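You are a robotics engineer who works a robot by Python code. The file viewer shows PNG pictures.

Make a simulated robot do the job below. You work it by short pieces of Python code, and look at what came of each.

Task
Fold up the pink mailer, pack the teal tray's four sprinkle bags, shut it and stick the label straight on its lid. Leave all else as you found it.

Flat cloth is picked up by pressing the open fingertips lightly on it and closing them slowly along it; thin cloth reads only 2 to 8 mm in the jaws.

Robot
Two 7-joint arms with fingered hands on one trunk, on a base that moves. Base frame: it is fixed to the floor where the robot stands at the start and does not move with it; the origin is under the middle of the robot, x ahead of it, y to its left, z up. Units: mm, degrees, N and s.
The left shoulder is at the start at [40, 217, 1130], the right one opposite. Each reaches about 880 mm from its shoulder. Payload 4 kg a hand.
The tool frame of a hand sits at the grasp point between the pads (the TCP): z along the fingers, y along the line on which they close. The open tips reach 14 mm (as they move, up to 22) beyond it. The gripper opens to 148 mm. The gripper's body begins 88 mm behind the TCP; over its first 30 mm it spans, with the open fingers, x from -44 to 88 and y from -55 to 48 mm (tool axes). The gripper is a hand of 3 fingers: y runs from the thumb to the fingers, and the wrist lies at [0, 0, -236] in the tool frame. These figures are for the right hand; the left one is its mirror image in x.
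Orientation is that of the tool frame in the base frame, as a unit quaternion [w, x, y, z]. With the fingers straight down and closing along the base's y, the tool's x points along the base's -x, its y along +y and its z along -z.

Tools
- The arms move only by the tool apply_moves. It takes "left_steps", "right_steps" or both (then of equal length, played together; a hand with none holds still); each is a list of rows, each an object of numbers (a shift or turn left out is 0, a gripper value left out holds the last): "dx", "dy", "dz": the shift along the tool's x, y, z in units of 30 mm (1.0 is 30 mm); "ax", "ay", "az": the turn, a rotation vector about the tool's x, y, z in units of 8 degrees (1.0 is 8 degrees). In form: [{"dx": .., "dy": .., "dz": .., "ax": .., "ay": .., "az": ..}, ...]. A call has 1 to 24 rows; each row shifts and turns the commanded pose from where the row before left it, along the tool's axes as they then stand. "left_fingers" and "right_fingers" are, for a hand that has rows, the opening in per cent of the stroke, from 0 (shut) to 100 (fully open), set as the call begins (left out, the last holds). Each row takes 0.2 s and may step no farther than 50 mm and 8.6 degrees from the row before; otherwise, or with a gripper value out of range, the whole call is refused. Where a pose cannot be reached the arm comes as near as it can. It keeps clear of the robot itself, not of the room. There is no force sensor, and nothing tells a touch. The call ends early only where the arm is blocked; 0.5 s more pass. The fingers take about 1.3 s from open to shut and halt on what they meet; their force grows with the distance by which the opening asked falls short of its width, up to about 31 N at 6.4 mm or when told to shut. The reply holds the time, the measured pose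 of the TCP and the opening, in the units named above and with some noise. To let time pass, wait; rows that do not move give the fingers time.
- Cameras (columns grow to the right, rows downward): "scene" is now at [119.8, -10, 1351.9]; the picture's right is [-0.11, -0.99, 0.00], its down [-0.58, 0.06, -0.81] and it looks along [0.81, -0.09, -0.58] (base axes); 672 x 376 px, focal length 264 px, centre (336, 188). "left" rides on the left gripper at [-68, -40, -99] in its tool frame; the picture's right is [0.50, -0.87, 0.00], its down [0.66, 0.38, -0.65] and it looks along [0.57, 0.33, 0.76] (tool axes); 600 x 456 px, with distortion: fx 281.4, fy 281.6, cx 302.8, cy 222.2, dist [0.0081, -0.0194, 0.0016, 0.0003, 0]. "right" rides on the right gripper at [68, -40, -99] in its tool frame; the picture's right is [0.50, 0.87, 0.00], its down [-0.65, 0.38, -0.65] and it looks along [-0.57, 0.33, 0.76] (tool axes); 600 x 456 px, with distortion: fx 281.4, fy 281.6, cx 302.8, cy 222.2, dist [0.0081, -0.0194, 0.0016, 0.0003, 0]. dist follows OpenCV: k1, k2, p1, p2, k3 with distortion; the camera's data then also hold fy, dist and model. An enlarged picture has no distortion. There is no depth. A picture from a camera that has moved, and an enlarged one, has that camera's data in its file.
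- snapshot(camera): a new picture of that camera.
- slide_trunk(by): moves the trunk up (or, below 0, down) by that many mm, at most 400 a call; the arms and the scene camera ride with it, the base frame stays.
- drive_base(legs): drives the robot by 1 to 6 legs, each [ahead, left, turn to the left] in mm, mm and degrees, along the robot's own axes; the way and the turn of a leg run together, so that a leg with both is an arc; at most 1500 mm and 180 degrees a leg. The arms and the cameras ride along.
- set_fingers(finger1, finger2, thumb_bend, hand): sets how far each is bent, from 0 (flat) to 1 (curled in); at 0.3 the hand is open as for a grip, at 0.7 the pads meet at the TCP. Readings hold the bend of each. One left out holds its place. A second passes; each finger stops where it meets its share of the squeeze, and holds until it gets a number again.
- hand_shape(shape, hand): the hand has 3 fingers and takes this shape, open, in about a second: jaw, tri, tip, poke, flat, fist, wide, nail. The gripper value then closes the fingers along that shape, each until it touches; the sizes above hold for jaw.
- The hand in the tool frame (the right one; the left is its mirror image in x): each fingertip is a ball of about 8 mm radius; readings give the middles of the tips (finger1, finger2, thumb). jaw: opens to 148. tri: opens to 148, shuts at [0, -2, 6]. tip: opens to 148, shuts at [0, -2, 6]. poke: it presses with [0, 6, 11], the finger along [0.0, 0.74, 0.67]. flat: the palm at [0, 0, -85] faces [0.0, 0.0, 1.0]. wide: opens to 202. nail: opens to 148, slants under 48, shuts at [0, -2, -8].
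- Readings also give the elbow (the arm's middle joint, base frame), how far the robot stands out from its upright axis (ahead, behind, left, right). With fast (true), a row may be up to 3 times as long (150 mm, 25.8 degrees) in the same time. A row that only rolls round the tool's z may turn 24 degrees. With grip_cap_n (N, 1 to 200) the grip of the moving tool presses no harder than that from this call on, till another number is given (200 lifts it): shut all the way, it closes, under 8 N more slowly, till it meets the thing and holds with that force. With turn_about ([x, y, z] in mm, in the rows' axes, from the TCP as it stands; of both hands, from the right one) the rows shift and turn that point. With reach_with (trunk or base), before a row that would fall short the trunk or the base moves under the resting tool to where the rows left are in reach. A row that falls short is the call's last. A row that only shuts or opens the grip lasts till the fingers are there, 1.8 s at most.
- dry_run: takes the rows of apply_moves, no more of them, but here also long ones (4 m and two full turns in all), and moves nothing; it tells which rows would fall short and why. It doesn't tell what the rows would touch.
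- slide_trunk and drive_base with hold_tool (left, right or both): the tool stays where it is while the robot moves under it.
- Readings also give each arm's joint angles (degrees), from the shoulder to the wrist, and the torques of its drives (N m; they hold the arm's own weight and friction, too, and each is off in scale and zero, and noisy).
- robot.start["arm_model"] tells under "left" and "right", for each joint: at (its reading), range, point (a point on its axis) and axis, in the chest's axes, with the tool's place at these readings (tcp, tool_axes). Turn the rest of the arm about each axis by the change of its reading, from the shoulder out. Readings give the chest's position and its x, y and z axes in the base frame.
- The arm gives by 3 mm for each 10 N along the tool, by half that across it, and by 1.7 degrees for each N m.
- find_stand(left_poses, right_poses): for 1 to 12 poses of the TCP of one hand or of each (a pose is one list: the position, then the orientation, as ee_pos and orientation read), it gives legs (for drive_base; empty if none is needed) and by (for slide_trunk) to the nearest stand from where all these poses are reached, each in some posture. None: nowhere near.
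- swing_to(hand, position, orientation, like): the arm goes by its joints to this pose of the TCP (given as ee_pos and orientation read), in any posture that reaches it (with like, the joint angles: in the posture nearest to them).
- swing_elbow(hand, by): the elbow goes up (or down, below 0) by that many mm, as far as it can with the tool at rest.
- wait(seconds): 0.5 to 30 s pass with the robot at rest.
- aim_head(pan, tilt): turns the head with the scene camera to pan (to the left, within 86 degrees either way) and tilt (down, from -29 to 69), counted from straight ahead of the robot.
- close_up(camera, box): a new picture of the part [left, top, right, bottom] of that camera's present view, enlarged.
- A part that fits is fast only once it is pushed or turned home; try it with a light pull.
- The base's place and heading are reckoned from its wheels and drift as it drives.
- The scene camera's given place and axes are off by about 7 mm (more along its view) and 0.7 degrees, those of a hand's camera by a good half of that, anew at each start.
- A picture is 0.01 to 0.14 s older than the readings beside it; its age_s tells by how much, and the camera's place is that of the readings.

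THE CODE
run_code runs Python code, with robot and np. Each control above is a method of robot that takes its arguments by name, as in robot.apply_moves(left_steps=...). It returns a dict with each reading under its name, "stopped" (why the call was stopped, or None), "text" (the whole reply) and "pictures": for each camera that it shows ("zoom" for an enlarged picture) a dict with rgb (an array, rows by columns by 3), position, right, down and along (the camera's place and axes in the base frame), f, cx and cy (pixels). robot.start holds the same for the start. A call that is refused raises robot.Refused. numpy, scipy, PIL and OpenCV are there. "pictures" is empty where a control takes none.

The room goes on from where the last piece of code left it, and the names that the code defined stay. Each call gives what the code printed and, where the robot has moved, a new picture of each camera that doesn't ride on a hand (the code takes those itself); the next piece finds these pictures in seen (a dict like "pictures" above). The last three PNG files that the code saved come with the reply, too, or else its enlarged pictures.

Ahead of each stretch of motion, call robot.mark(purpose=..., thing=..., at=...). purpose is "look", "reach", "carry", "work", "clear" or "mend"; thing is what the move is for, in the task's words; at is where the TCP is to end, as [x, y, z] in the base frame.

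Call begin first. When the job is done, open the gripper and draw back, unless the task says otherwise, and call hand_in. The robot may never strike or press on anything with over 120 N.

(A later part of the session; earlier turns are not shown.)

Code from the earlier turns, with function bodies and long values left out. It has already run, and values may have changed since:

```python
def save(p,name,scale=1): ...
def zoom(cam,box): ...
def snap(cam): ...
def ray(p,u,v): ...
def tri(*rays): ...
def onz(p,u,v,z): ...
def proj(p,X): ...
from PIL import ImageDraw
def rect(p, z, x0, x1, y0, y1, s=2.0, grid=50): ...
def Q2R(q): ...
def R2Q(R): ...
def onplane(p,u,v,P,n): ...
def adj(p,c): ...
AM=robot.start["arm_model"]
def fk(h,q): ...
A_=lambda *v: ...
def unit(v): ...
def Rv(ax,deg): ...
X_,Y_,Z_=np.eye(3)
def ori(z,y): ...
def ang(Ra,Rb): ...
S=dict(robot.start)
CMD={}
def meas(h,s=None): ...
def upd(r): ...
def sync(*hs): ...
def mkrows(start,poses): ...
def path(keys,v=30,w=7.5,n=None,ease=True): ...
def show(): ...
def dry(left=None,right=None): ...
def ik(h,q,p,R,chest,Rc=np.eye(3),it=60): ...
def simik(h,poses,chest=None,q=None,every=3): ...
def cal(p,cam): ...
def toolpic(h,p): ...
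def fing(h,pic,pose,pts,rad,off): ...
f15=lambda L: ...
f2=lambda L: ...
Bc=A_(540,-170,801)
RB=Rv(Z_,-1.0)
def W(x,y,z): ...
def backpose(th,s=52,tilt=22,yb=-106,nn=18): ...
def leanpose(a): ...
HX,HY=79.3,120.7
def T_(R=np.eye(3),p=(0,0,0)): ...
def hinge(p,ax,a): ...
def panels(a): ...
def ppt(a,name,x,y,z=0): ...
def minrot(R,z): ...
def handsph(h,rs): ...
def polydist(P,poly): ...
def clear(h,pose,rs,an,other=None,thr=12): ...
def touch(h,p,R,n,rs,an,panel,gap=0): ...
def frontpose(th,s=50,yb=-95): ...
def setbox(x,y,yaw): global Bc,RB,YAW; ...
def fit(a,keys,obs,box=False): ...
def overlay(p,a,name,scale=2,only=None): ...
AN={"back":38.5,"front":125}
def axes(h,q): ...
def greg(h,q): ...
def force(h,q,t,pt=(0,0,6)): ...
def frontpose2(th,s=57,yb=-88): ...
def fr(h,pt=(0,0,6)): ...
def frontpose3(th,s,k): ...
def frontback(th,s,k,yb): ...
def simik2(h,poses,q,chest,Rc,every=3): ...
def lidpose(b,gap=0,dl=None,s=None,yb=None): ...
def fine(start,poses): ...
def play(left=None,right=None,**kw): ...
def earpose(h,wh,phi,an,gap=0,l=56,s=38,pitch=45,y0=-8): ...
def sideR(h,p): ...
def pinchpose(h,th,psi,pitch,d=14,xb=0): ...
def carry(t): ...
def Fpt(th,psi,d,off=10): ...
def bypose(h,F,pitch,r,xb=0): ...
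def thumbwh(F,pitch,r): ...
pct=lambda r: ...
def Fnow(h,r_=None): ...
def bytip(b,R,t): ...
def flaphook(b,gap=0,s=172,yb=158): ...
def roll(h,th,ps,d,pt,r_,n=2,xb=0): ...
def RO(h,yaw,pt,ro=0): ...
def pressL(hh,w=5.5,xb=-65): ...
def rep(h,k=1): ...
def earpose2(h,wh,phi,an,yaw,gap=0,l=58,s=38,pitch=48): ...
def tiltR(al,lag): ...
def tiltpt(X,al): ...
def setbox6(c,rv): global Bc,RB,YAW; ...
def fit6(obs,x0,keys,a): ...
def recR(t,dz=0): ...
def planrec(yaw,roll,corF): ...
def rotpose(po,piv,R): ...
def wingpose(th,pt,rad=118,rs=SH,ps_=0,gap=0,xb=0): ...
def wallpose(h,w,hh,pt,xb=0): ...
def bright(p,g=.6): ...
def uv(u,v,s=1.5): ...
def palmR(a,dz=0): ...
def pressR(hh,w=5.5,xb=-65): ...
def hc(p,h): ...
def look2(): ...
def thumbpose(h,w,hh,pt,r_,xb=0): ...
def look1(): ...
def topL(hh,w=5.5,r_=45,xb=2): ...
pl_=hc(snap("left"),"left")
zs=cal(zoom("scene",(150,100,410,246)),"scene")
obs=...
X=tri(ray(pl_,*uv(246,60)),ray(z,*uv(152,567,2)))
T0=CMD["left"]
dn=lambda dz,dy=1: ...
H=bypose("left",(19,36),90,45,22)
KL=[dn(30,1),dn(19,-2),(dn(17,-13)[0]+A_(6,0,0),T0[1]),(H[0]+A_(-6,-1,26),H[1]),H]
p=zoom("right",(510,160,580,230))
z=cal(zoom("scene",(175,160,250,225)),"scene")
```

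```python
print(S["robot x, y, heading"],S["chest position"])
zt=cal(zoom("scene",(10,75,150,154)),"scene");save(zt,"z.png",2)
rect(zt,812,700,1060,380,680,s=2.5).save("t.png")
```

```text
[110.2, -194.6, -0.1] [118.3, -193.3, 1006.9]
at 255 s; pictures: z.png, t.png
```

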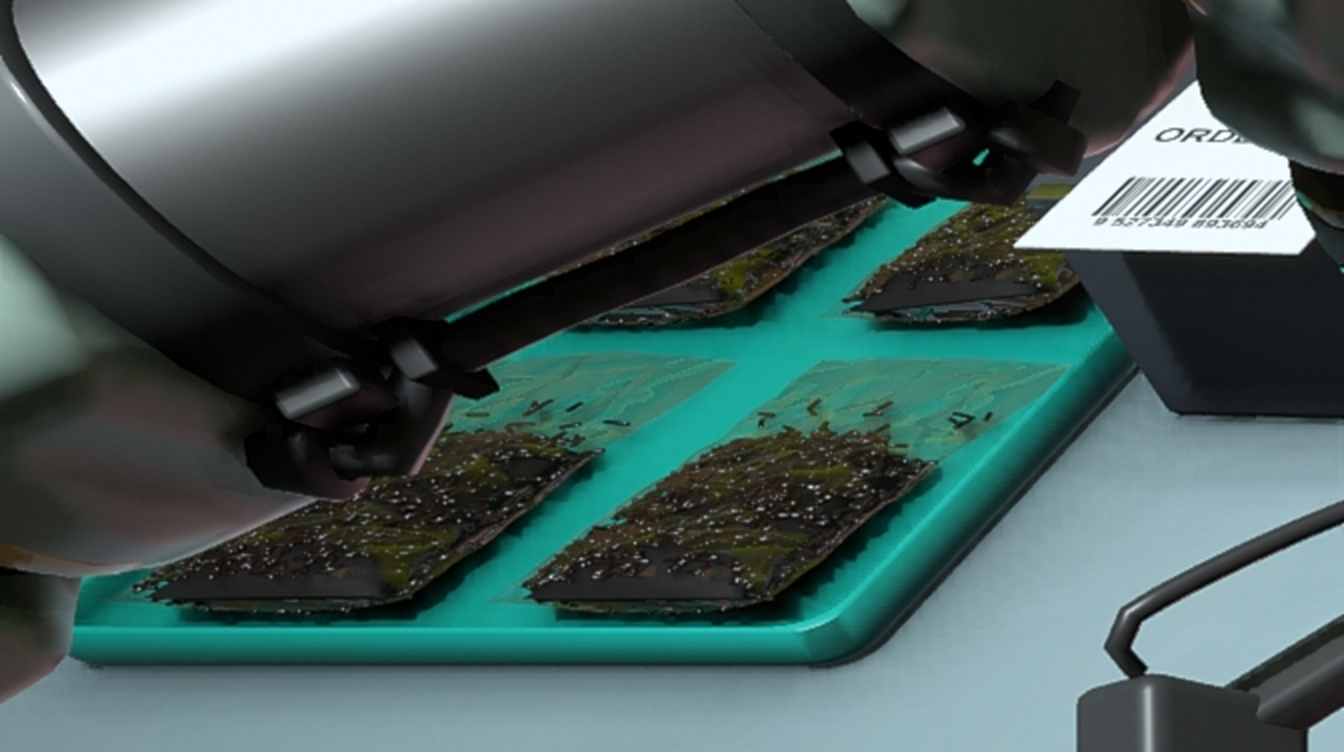

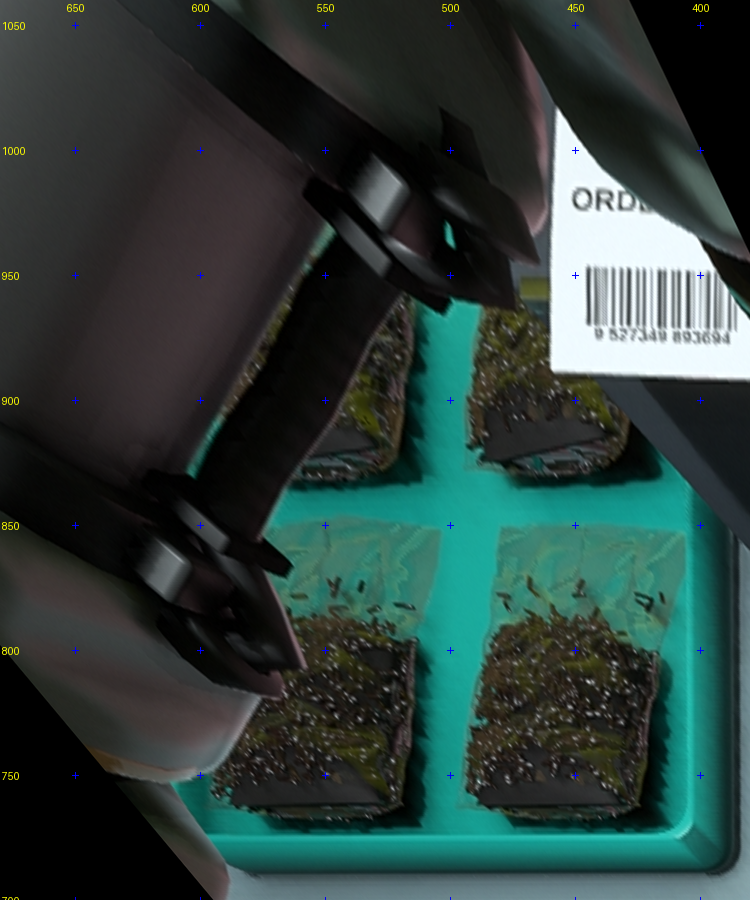

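```python
def reach(h,base,poses,cz=1009,q=None):
    Rc=Rv(Z_,base[2]);ch=A_(base[0],base[1],cz)+Rc@A_(7,1.5,0);q=S[h+"_joint angles"] if q is None else q
    for p_,R_ in poses:
        q,e,a_,pts=ik(h,q,p_,R_,ch,Rc,it=200);print("  ",p_.round(0),q.round(0),"e %.0f %.0f"%(e,a_),"elbow",pts[3].round(0))
    return q
RV=ori(A_(0,0,-1),-Y_)
print(AM["left"]["range"])
for base in ((112,370,-45),(112,350,-35),(112,330,-55)):
    print(base)
    reach("left",base,[(A_(772,455,900),RV),(A_(772,455,815),RV),(A_(570,170,840),RV),(A_(772,552,815),RV),(A_(570,90,840),RV),(A_(904,455,815),RV),(A_(904,552,815),RV),(A_(904,552,930),RV)])
```

```text
[[-66.0, 170.0], [-23.0, 147.0], [-147.0, 147.0], [2.0, 144.0], [-164.0, 164.0], [-164.0, 164.0], [-172.0, 172.0]]
(112, 370, -45)
   [772. 455. 900.] [ 109.   77.  -90.   92. -138.  139.   97.] e 0 0 elbow [ 616.  669. 1046.]
   [772. 455. 815.] [  91.   80.  -84.   96. -130.  120.  110.] e 0 0 elbow [ 611.  681. 1015.]
   [570. 170. 840.] [  89.   39.  -76.  109. -133.  129.  159.] e 0 0 elbow [ 656.  428. 1013.]
   [772. 552. 815.] [  92.   92.  -85.   95. -131.  121.   98.] e 0 0 elbow [ 568.  739. 1014.]
   [570.  90. 840.] [  91.   28.  -80.   92. -132.  125.  156.] e 0 0 elbow [ 635.  357. 1025.]
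   [904. 455. 815.] [  98.   62.  -96.   49. -125.  114.   84.] e 0 0 elbow [ 652.  575. 1034.]
   [904. 552. 815.] [ 100.   71.  -98.   48. -126.  115.   74.] e 0 0 elbow [ 636.  629. 1033.]
   [904. 552. 930.] [ 119.   63. -109.   36. -137.  132.   57.] e 0 0 elbow [ 637.  596. 1094.]
(112, 350, -35)
   [772. 455. 900.] [ 105.   64.  -90.   85. -133.  133.   97.] e 0 0 elbow [ 599.  661. 1061.]
   [772. 455. 815.] [  90.   67.  -83.   89. -131.  121.  106.] e 0 0 elbow [ 598.  671. 1014.]
   [570. 170. 840.] [  88.   29.  -75.  103. -136.  131.  152.] e 0 0 elbow [ 631.  434. 1009.]
   [772. 552. 815.] [  91.   78.  -84.   89. -131.  120.   95.] e 0 0 elbow [ 560.  730. 1016.]
   [570.  90. 840.] [  90.   17.  -79.   86. -135.  127.  149.] e 0 0 elbow [ 609.  361. 1020.]
   [904. 455. 815.] [  95.   44.  -92.   31. -127.  115.   74.] e 0 0 elbow [ 636.  532. 1033.]
   [904. 552. 815.] [  95.   53.  -93.   32. -127.  115.   66.] e 0 0 elbow [ 627.  588. 1033.]
   [904. 552. 930.] [ 110.   42. -117.   11. -119.  126.   47.] e 3 1 elbow [ 626.  531. 1098.]
(112, 330, -55)
   [772. 455. 900.] [  99.   97.  -73.   97. -153.  154.   80.] e 0 0 elbow [ 605.  644. 1016.]
   [772. 455. 815.] [ 120.  102. -105.  101. -142.  133.   96.] e 0 0 elbow [592. 657. 981.]
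   [570. 170. 840.] [ 105.   60.  -96.  124. -116.  112.  172.] e 0 0 elbow [ 677.  428. 1061.]
   [772. 552. 815.] [ 112.  111.  -94.   96. -149.  138.   77.] e 0 0 elbow [549. 699. 969.]
   [570.  90. 840.] [ 105.   48.  -98.  110. -114.  108.  172.] e 0 0 elbow [ 669.  351. 1075.]
   [904. 455. 815.] [ 130.   82. -132.   59. -120.  111.   84.] e 0 0 elbow [ 648.  568. 1044.]
   [904. 552. 815.] [ 142.   90. -133.   52. -137.  121.   66.] e 0 0 elbow [ 631.  604. 1017.]
   [904. 552. 930.] [ 150.   80. -131.   41. -154.  141.   46.] e 0 0 elbow [ 640.  575. 1077.]
at 255 s; pictures: none, as the robot has not moved
```

```python
H=CMD["left"];R0=CMD["right"]
H1=(H[0]+A_(0,159,0),H[1])
pl=path([H,(H[0]+A_(0,8,0),H[1])],n=1)+path([(H[0]+A_(0,8,0),H[1]),H1],v=24)
Rpk=(A_(500,-330,945),R0[1])
pr=path([R0,(R0[0]+A_(-25,-30,22),R0[1]),Rpk],n=len(pl))
dry(pl,pr)
robot.mark(purpose="carry",thing="pink mailer, nearer to the teal tray",at=list(H1[0]))
r=play(left=pl,right=pr)
setbox(570.4,100,0.3)
ps=cal(snap("scene"),"scene");overlay(ps,AN,"s.png",2)
p=snap("right");save(bright(p),"r.png",1.2)
```

```text
every row is in reach
left fingertips at the last pose, as now bent (base frame): [[549.0, 210.0, 839.0], [627.0, 209.0, 840.0], [588.0, 277.0, 840.0]]
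right fingertips at the last pose, as now bent (base frame): [[471.0, -315.0, 940.0], [525.0, -315.0, 939.0], [498.0, -363.0, 939.0]]
left at [587.9 233.8 847.4] err [-3.9  3.7  4.4] rot err 0.3 open 73.3 q [  99.   65.  -87.   95. -129.  124.   77.]
right at [ 498.2 -330.7  944.5] err [-1.8 -0.7 -0.5] rot err 0.4 open 48.6 q [ 105.   35.  -73.  118. -116.  134.  129.]
at 257 s; pictures: scene, s.png, r.png
```

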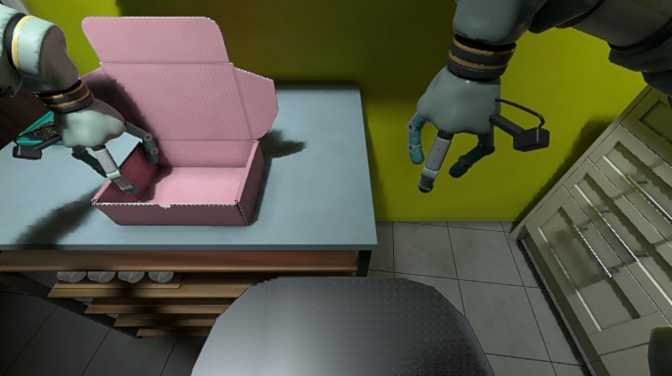

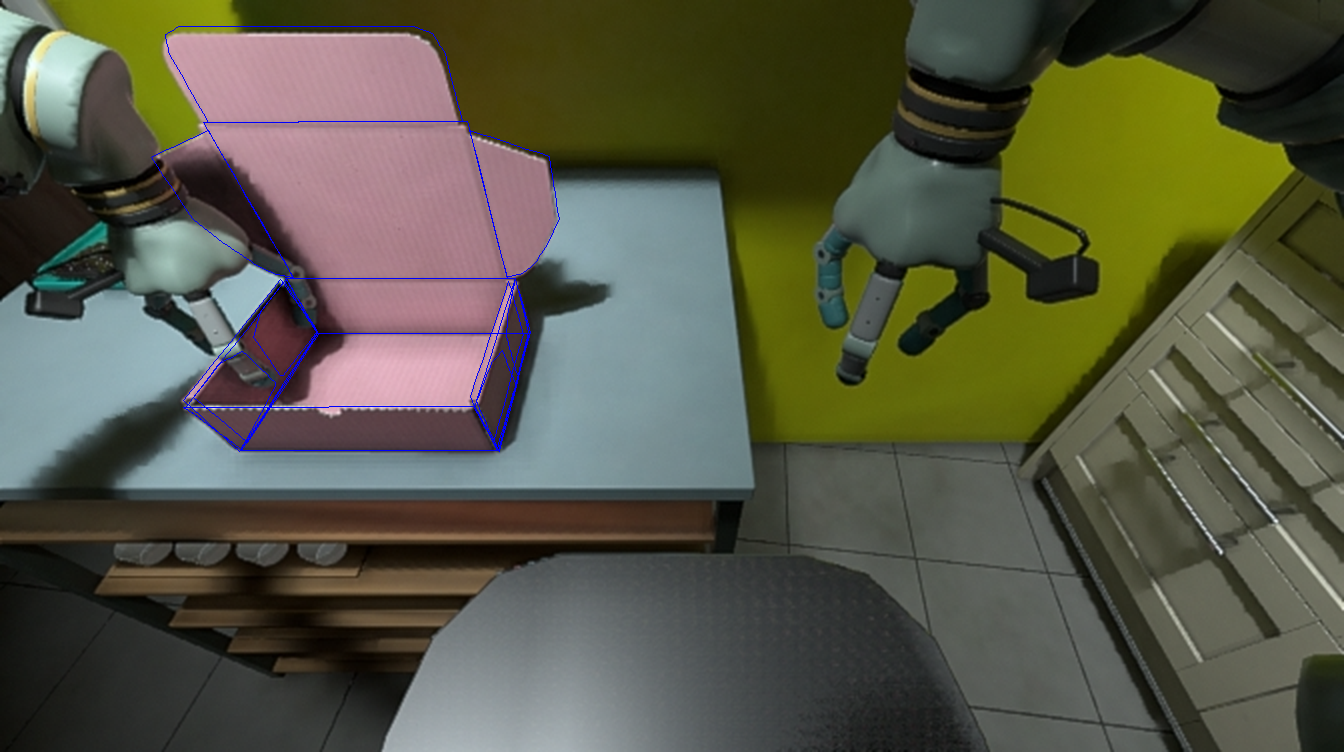

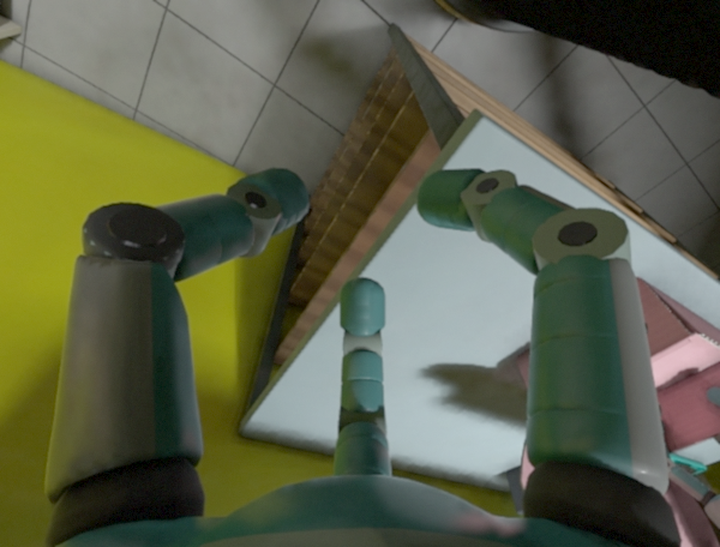

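```python
b0=np.array(S["robot x, y, heading"],float);b1=A_(112,355,-40)
def rel(po,bf,bt):
    R=Rv(Z_,bt[2]-bf[2]);return A_(bt[0],bt[1],0)+R@(po[0]-A_(bf[0],bf[1],0)),R@po[1]
hov=(A_(765,470,935),RV);Lp=rel(hov,b1,b0);print(Lp[0])
H1=CMD["left"]
pl=path([H1,(H1[0]+A_(-8,-8,16),H1[1]),(H1[0]+A_(-22,-6,66),H1[1]),Lp],v=30)
for i,po in enumerate(pl):
    s=clear("left",po,(45,)*3,AN)
    if s: print(i,s)
dry(pl)
robot.mark(purpose="reach",thing="first sprinkle bag",at=list(hov[0]))
r=play(left=pl,quiet=True)
th=b1[2]-b0[2];D=Rv(Z_,-b0[2])@A_(b1[0]-b0[0],b1[1]-b0[1],0)
way=Rv(Z_,-th/2)@D*(np.radians(th/2)/np.sin(np.radians(th/2)));print(way)
r=robot.drive_base(legs=[[float(way[0]),float(way[1]),float(th)]]);upd(r);sync();print(r["stopped"],S["robot x, y, heading"],S["chest position"]);show()
r=robot.aim_head(pan=38,tilt=42);upd(r)
ps=cal(snap("scene"),"scene");overlay(ps,AN,"s.png",2)
p=snap("left");save(p,"l.png",1.5)
```

```text
[537.4 312.6 935. ]
0 back:12(f2m) lid:7(f2K) feL:10(f1T) beL:10(f2T) oL:12(f2T) iL:4(f2T)
1 feL:11(f1T) beL:11(f2T) oL:12(f2T) iL:4(f2T)
every row is in reach
left fingertips at the last pose, as now bent (base frame): [[518.0, 271.0, 932.0], [578.0, 321.0, 932.0], [504.0, 348.0, 932.0]]
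[-190.5  527.4    0. ]
None [129.7, 358.4, -42.4] [136.0, 356.3, 1008.6]
left at [784.5 447.3 939.4] err [0. 0. 0.] rot err 0.0 open 73.3 q [ 119.   72.  -96.   90. -139.  145.   90.]
right at [323.1  -4.5 943.2] err [0. 0. 0.] rot err 0.0 open 48.6 q [ 104.   36.  -73.  118. -117.  133.  129.]
at 264 s; pictures: scene, s.png, l.png
```

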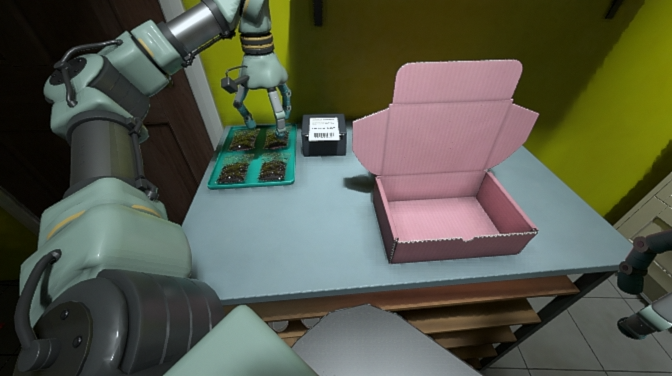

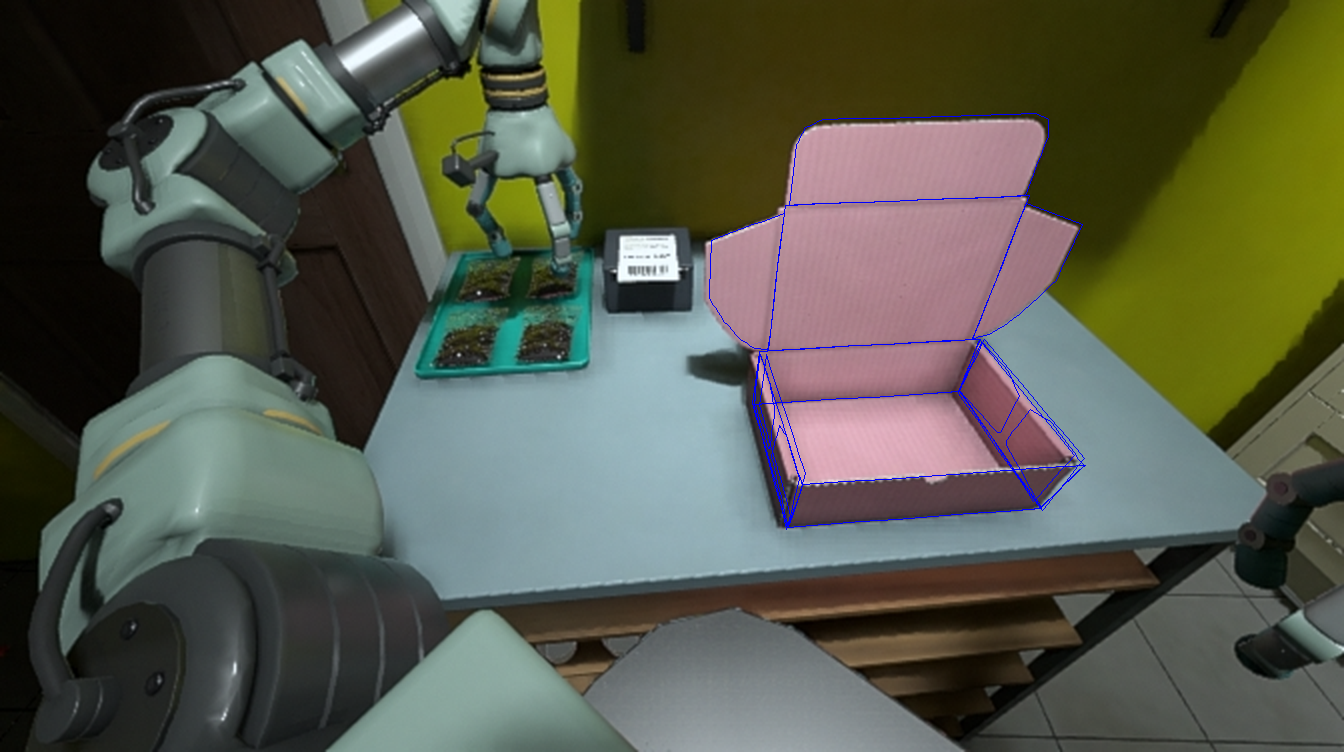

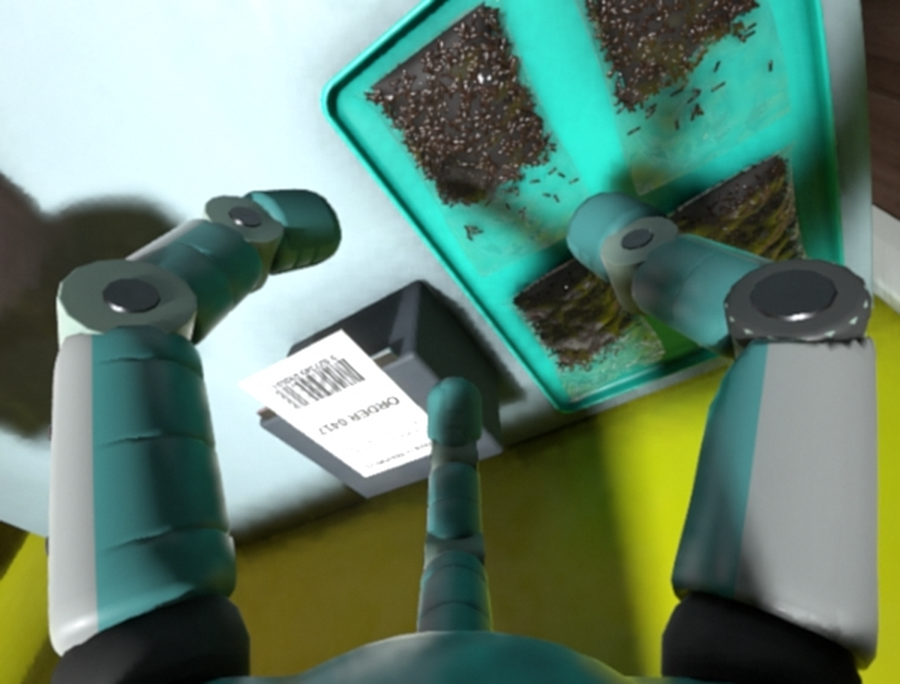

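```python
zt=cal(zoom("scene",(200,120,310,195)),"scene");save(bright(zt,.7),"z.png",2)
zb=hc(zoom("left",(200,0,440,200)),"left");save(bright(zb,.7),"l.png",1.7)
z=cal(zoom("scene",(470,185,530,245)),"scene");save(bright(z,.7),"z2.png",1.7)
```

```text
at 264 s; pictures: z.png, l.png, z2.png
```

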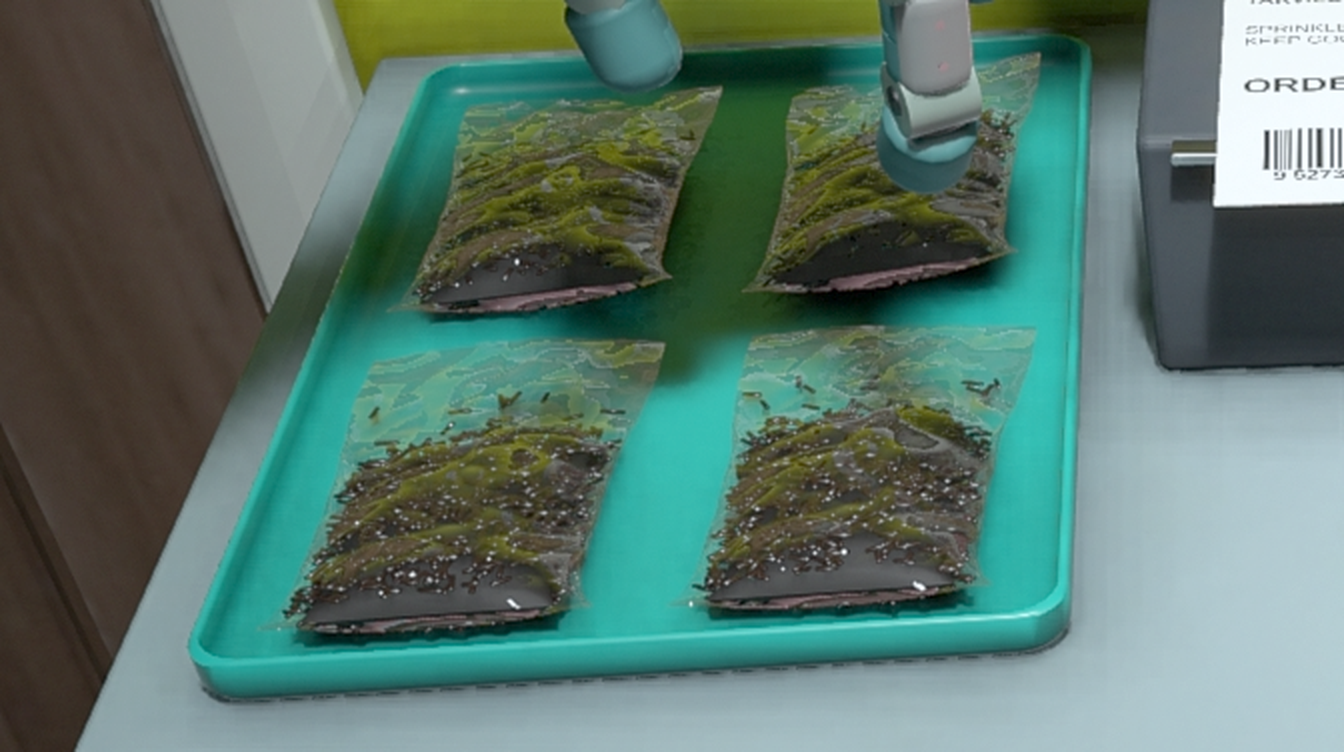

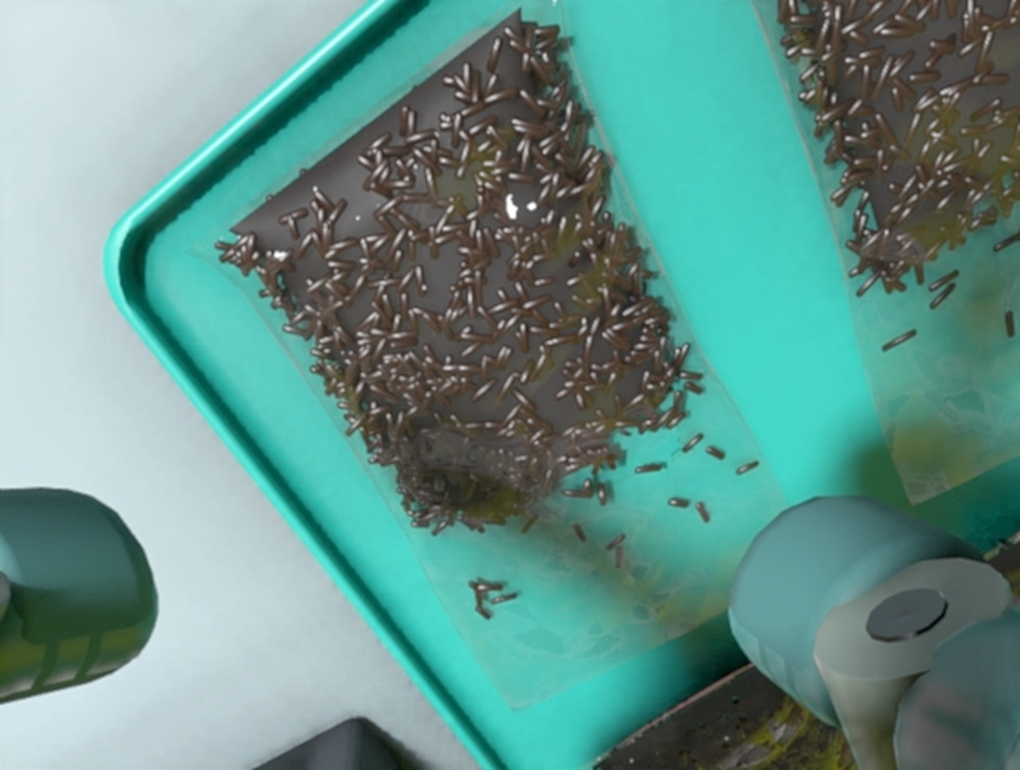

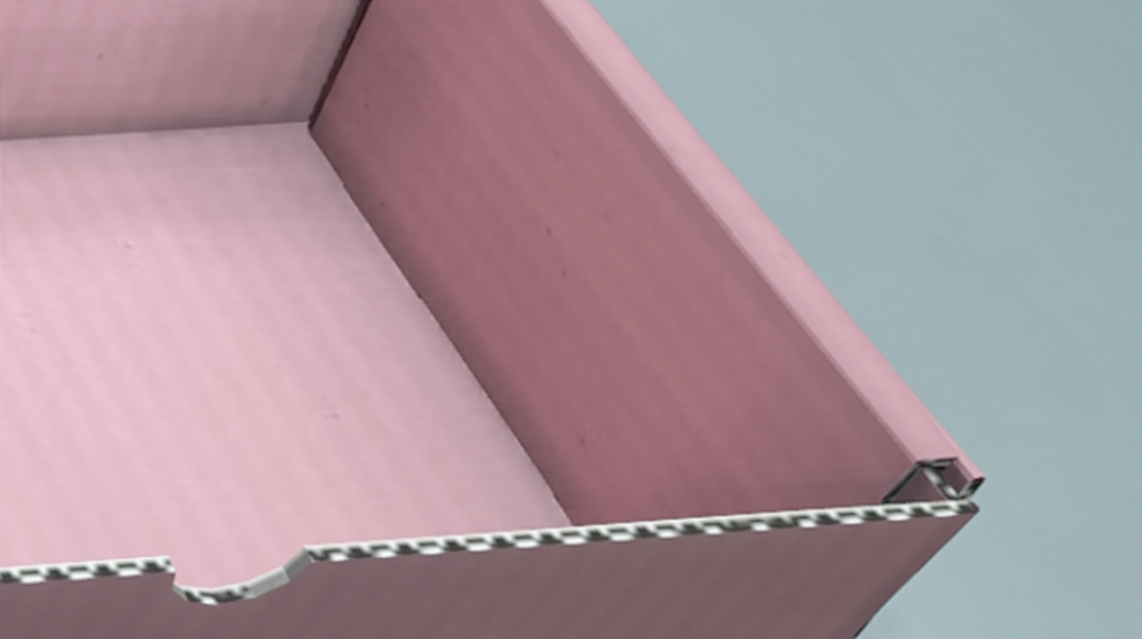

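```python
for nm_,a,b in (("nearR",(992,583),(185,253)),("farR",(1036,327),(513,709)),("darkNL",(706,601),(520,10)),("darkNR",(968,585),(233,230)),("b2 farR",(665,343),(915,503)),("spr",(980,388),(487,597)),("spr2",(757,400),(748,466)),("rim",(1062,600),(112,250))):
    X,e=tri(ray(zt,*uv(*a,2)),ray(zb,*uv(*b,1.7)));print(nm_,X,np.round(e[0],1))
rect(zt,812,700,1040,380,640,s=3,grid=20).save("t.png")
rect(zb,812,700,900,380,600,s=3,grid=20).save("t2.png")
```

```text
nearR [731.9 426.2 815.6] 0.1
farR [858.7 423.5 803. ] 0.0
darkNL [735.  495.9 812. ] 0.3
darkNR [734.5 433.9 812.4] 1.5
b2 farR [861.8 527.7 801.1] 0.8
spr [825.3 435.8 807.2] 0.6
spr2 [833.4 498.8 800.3] 0.8
rim [725.3 411.7 813. ] 2.7
at 264 s; pictures: t.png, t2.png
```

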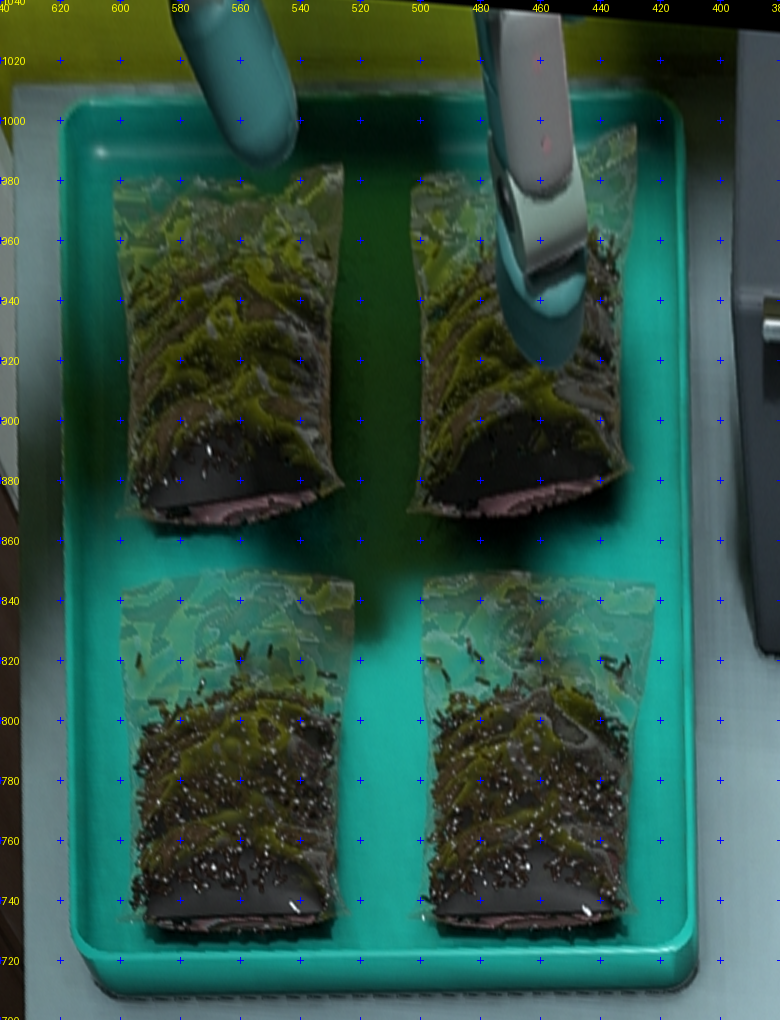

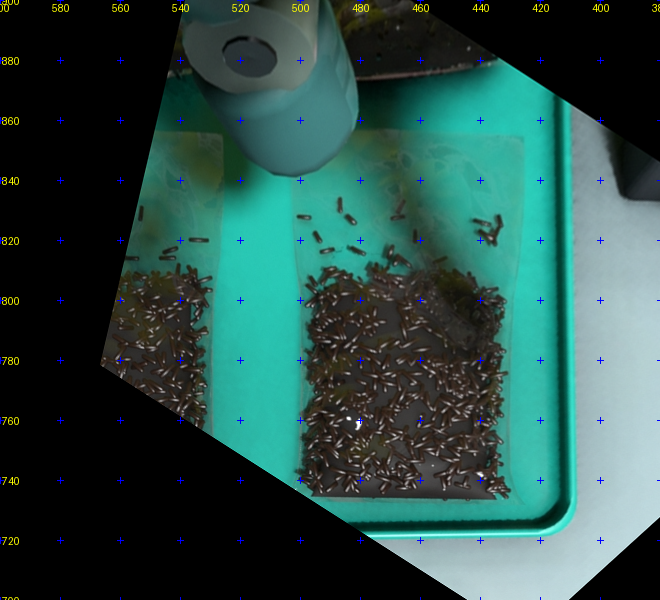

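```python
RG=ori(A_(0,0,-1),-X_);rB=53.5
def bagpose(x,y,z,R=None,r_=None):
    R=RG if R is None else R;r_=r_ or rB
    return A_(x,y,z)-R@A_(0,r_/2,6),R
hv=bagpose(775,470.5,842)
pl=path([CMD["left"],hv],v=30,w=8.2)
dry(pl)
reach("left",S["robot x, y, heading"],[hv,bagpose(775,470,810),bagpose(540,140,830),bagpose(775,560,810),bagpose(540,60,830),bagpose(908,470,810),bagpose(908,560,810),bagpose(908,560,880)])
robot.mark(purpose="reach",thing="first sprinkle bag",at=list(bagpose(775,470.5,810)[0]))
r=play(left=pl,lf=pct(rB),grip_cap_n=14)
r=robot.set_fingers(thumb_bend=0.9,hand="left");upd(r);print(S["left_fingertips"],S["left_bend"])
def tips(h="left"):
    P,R=meas(h);return np.array([P+R@np.array(t) for t in S[h+"_fingertips"]])
print(tips())
pb=hc(snap("left"),"left");save(bright(pb,.8),"l.png",1.7)
zt=cal(zoom("scene",(200,120,310,195)),"scene");save(bright(zt,.7),"z.png",2)
```

```text
every row is in reach
left fingertips at the last pose, as now bent (base frame): [[781.0, 511.0, 842.0], [780.0, 433.0, 842.0], [848.0, 472.0, 842.0]]
   [802. 470. 848.] [ 108.   77.  -98.   90. -128.  123.   13.] e 0 0 elbow [ 621.  679. 1039.]
   [802. 470. 816.] [ 102.   78.  -98.   91. -126.  116.   17.] e 0 0 elbow [ 620.  681. 1029.]
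   [567. 140. 836.] [  96.   33.  -87.  106. -122.  116.   77.] e 0 0 elbow [ 661.  402. 1046.]
   [802. 560. 816.] [ 104.   88.  -98.   90. -130.  120.    4.] e 0 0 elbow [ 584.  731. 1017.]
   [567.  60. 836.] [  97.   21.  -89.   88. -121.  114.   73.] e 0 0 elbow [ 634.  330. 1053.]
   [935. 470. 816.] [ 100.   56. -104.   38. -118.  111.  -13.] e 0 0 elbow [ 668.  551. 1042.]
   [935. 560. 816.] [ 101.   63. -106.   35. -119.  112.  -23.] e 0 0 elbow [ 658.  595. 1041.]
   [935. 560. 886.] [ 111.   58. -111.   26. -124.  122.  -34.] e 0 0 elbow [ 659.  570. 1077.]
left at [803.3 472.5 847.5] err [ 1.5  2.  -0.5] rot err 0.2 open 91.3 q [ 111.   78. -102.   91. -127.  122.   13.]
right at [323.5  -2.4 944.6] err [0.4 2.1 1.4] rot err 0.2 open 48.6 q [ 104.   35.  -73.  118. -117.  133.  129.]
[[-45.7, 25.8, 5.8], [45.8, 26.2, 5.8], [0.3, -7.0, -1.0]] [0.46, 0.45, 0.66]
[[777.5 517.8 842.1]
 [777.1 426.3 842.2]
 [810.3 471.8 848.9]]
at 268 s; pictures: scene, l.png, z.png
```

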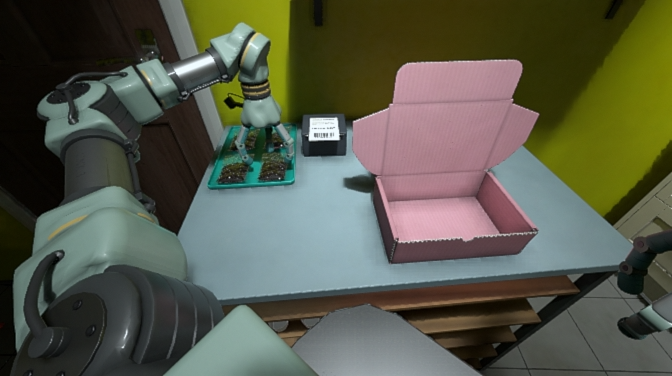

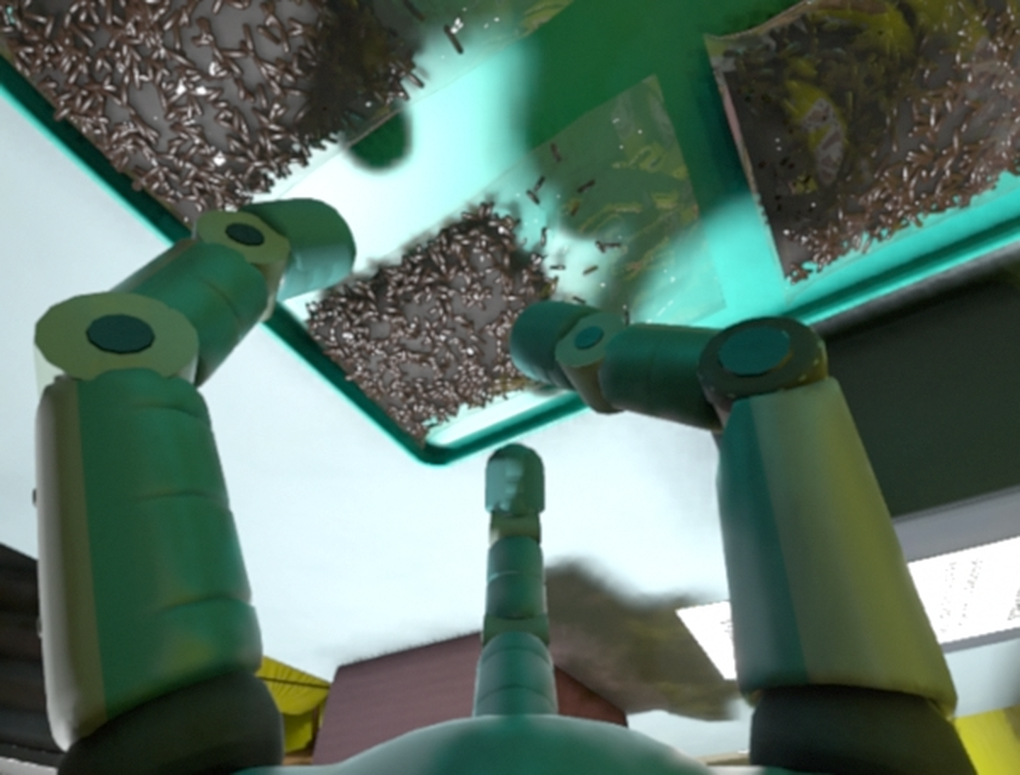

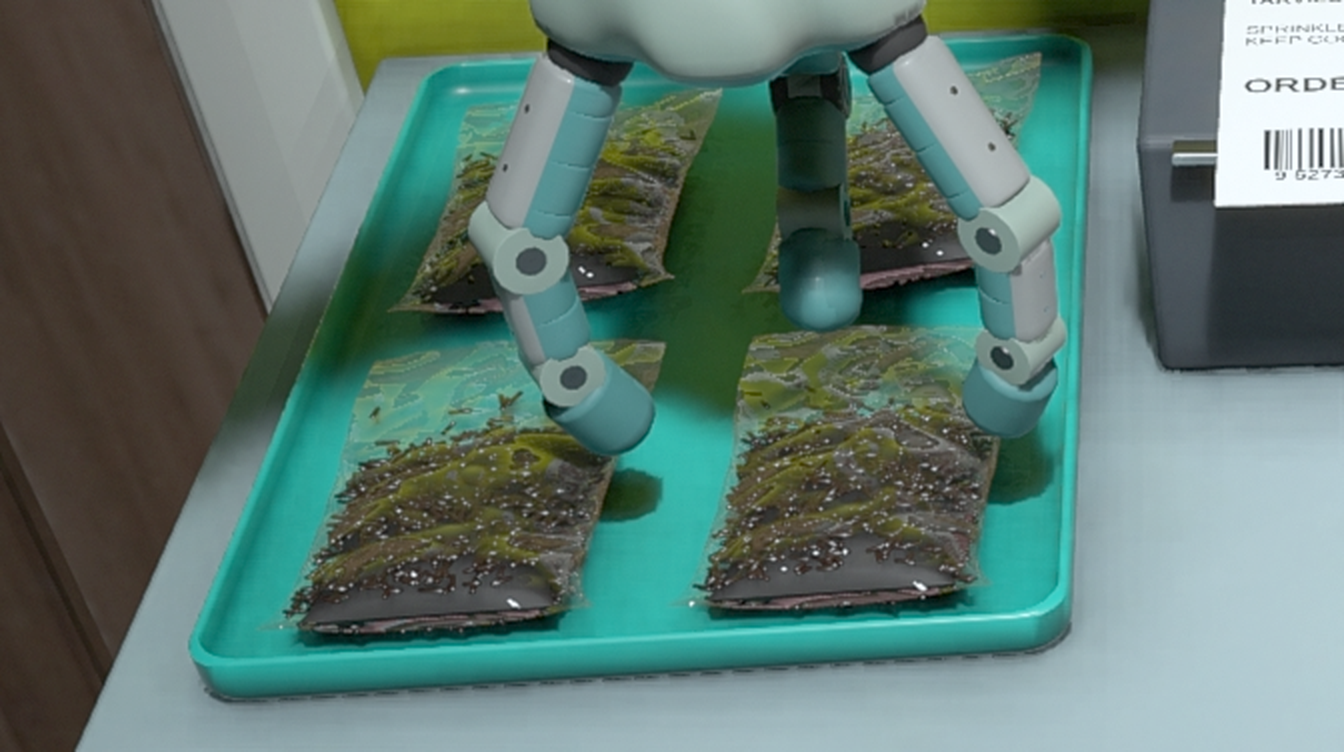

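```python
T=tips();print((proj(zt,T)+.5)*2,(proj(pb,T)+.5)*1.7)
im=rect(pb,812,700,900,380,600,s=3,grid=20);d=ImageDraw.Draw(im)
for t in T[:2]:
    u,v=(600-t[1])*3,(900-t[0])*3;d.ellipse([u-24,v-24,u+24,v+24],outline="red")
im.save("t2.png")
```

```text
[[615.4 400.9]
 [989.9 383.6]
 [814.5 294.1]] [[322.8 250.2]
 [514.1 464.6]
 [537.1 346.6]]
at 268 s; pictures: t2.png
```

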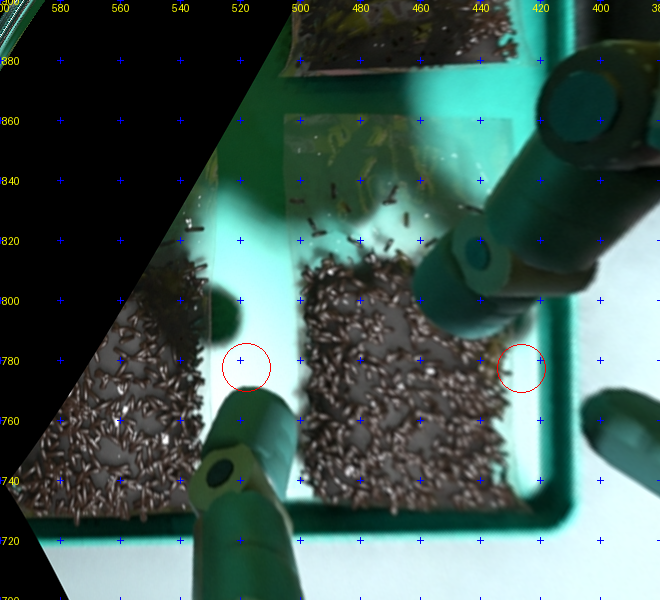

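```python
r=play(left=[bagpose(773,469.5,833),bagpose(773,469.5,833)],quiet=True);print(S["left_fingertips"],S["left_bend"])
if S["left_bend"][2]>0.8:
    r=play(left=[bagpose(773,469.5,820),bagpose(773,469.5,810.5)],quiet=True);print(tips(),fr("left",(0,26,6)))
pb=hc(snap("left"),"left");save(bright(pb,.8),"l.png",1.5)
zt=cal(zoom("scene",(200,120,310,195)),"scene");save(bright(zt,.7),"z.png",2)
```

```text
[[-45.7, 25.8, 5.8], [45.8, 26.2, 5.8], [0.1, 19.3, -17.0]] [0.46, 0.45, 0.93]
[[774.7 517.1 813.4]
 [774.3 425.6 813.5]
 [779.6 471.3 844. ]] [-0.5 -0.7 -9.1]
at 270 s; pictures: scene, l.png, z.png
```

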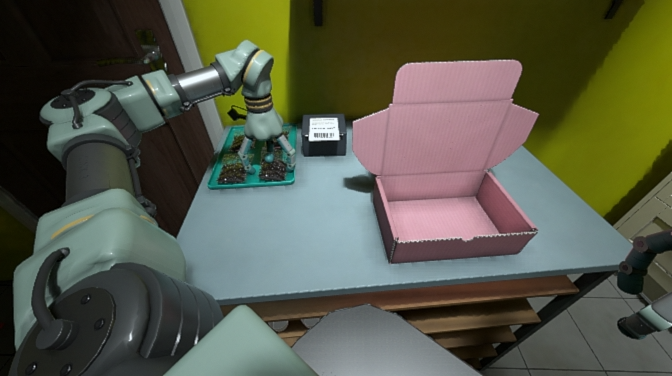

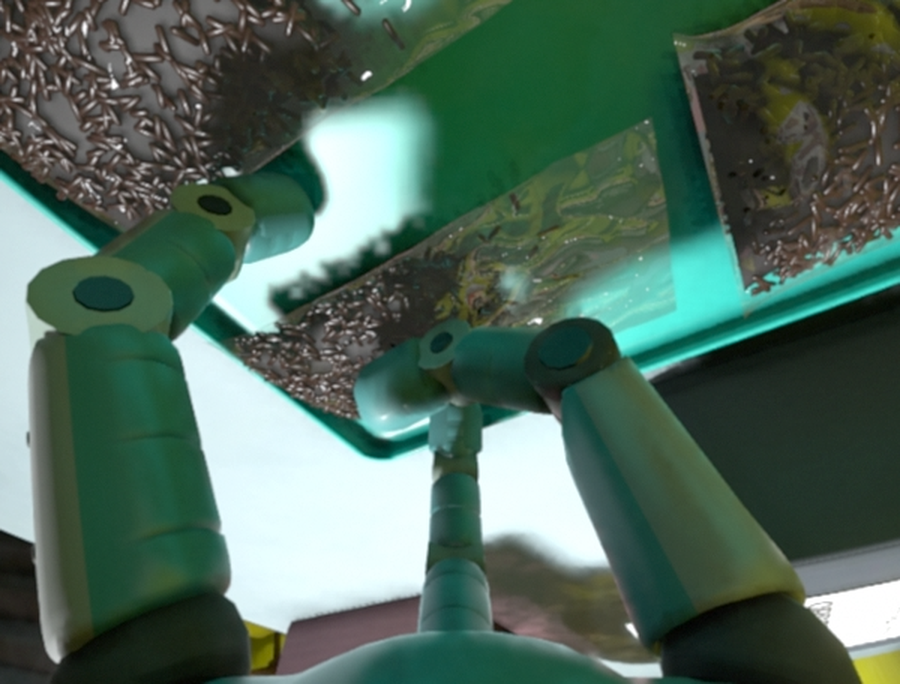

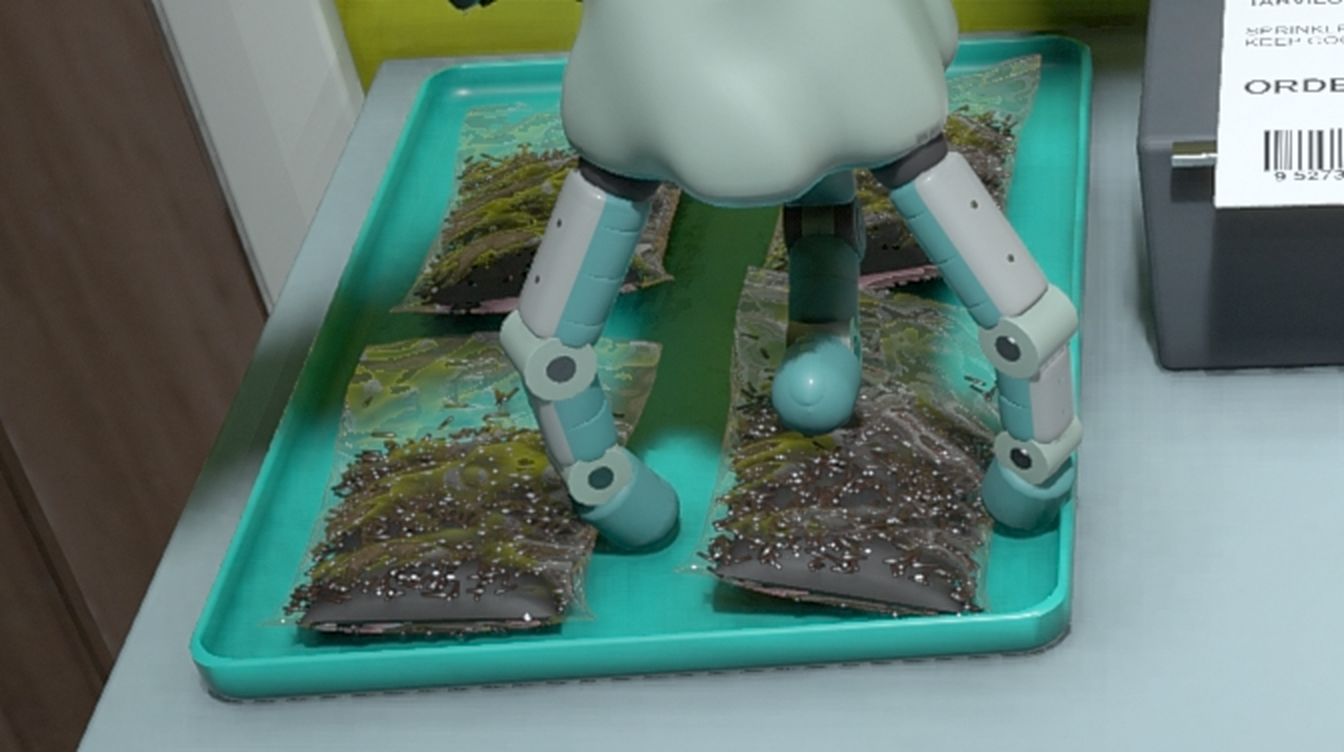

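```python
robot.mark(purpose="work",thing="first sprinkle bag, nudge it off the tray's rim",at=list(bagpose(773,480,817)[0]))
r=play(left=[bagpose(773,468.5,817),bagpose(773,474,817),bagpose(773,480,817)],quiet=True);print(tips(),fr("left",(0,26,6)))
pb=hc(snap("left"),"left");save(bright(pb,.8),"l.png",1.5)
zt=cal(zoom("scene",(210,150,300,195)),"scene");save(bright(zt,.7),"z.png",2)
def bagview(p,x0=700,x1=900,name="t2.png"):
    im=rect(p,812,x0,x1,400,630,s=3.5,grid=20);d=ImageDraw.Draw(im)
    for t in tips()[:2]:
        u,v=(630-t[1])*3.5,(x1-t[0])*3.5;d.ellipse([u-28,v-28,u+28,v+28],outline="red")
    im.save(name)
bagview(zt)
```

```text
[[773.9 526.7 816. ]
 [774.  432.9 816. ]
 [780.3 479.8 850.6]] [-0.6  1.3 -2. ]
at 271 s; pictures: scene, l.png, z.png, t2.png
```

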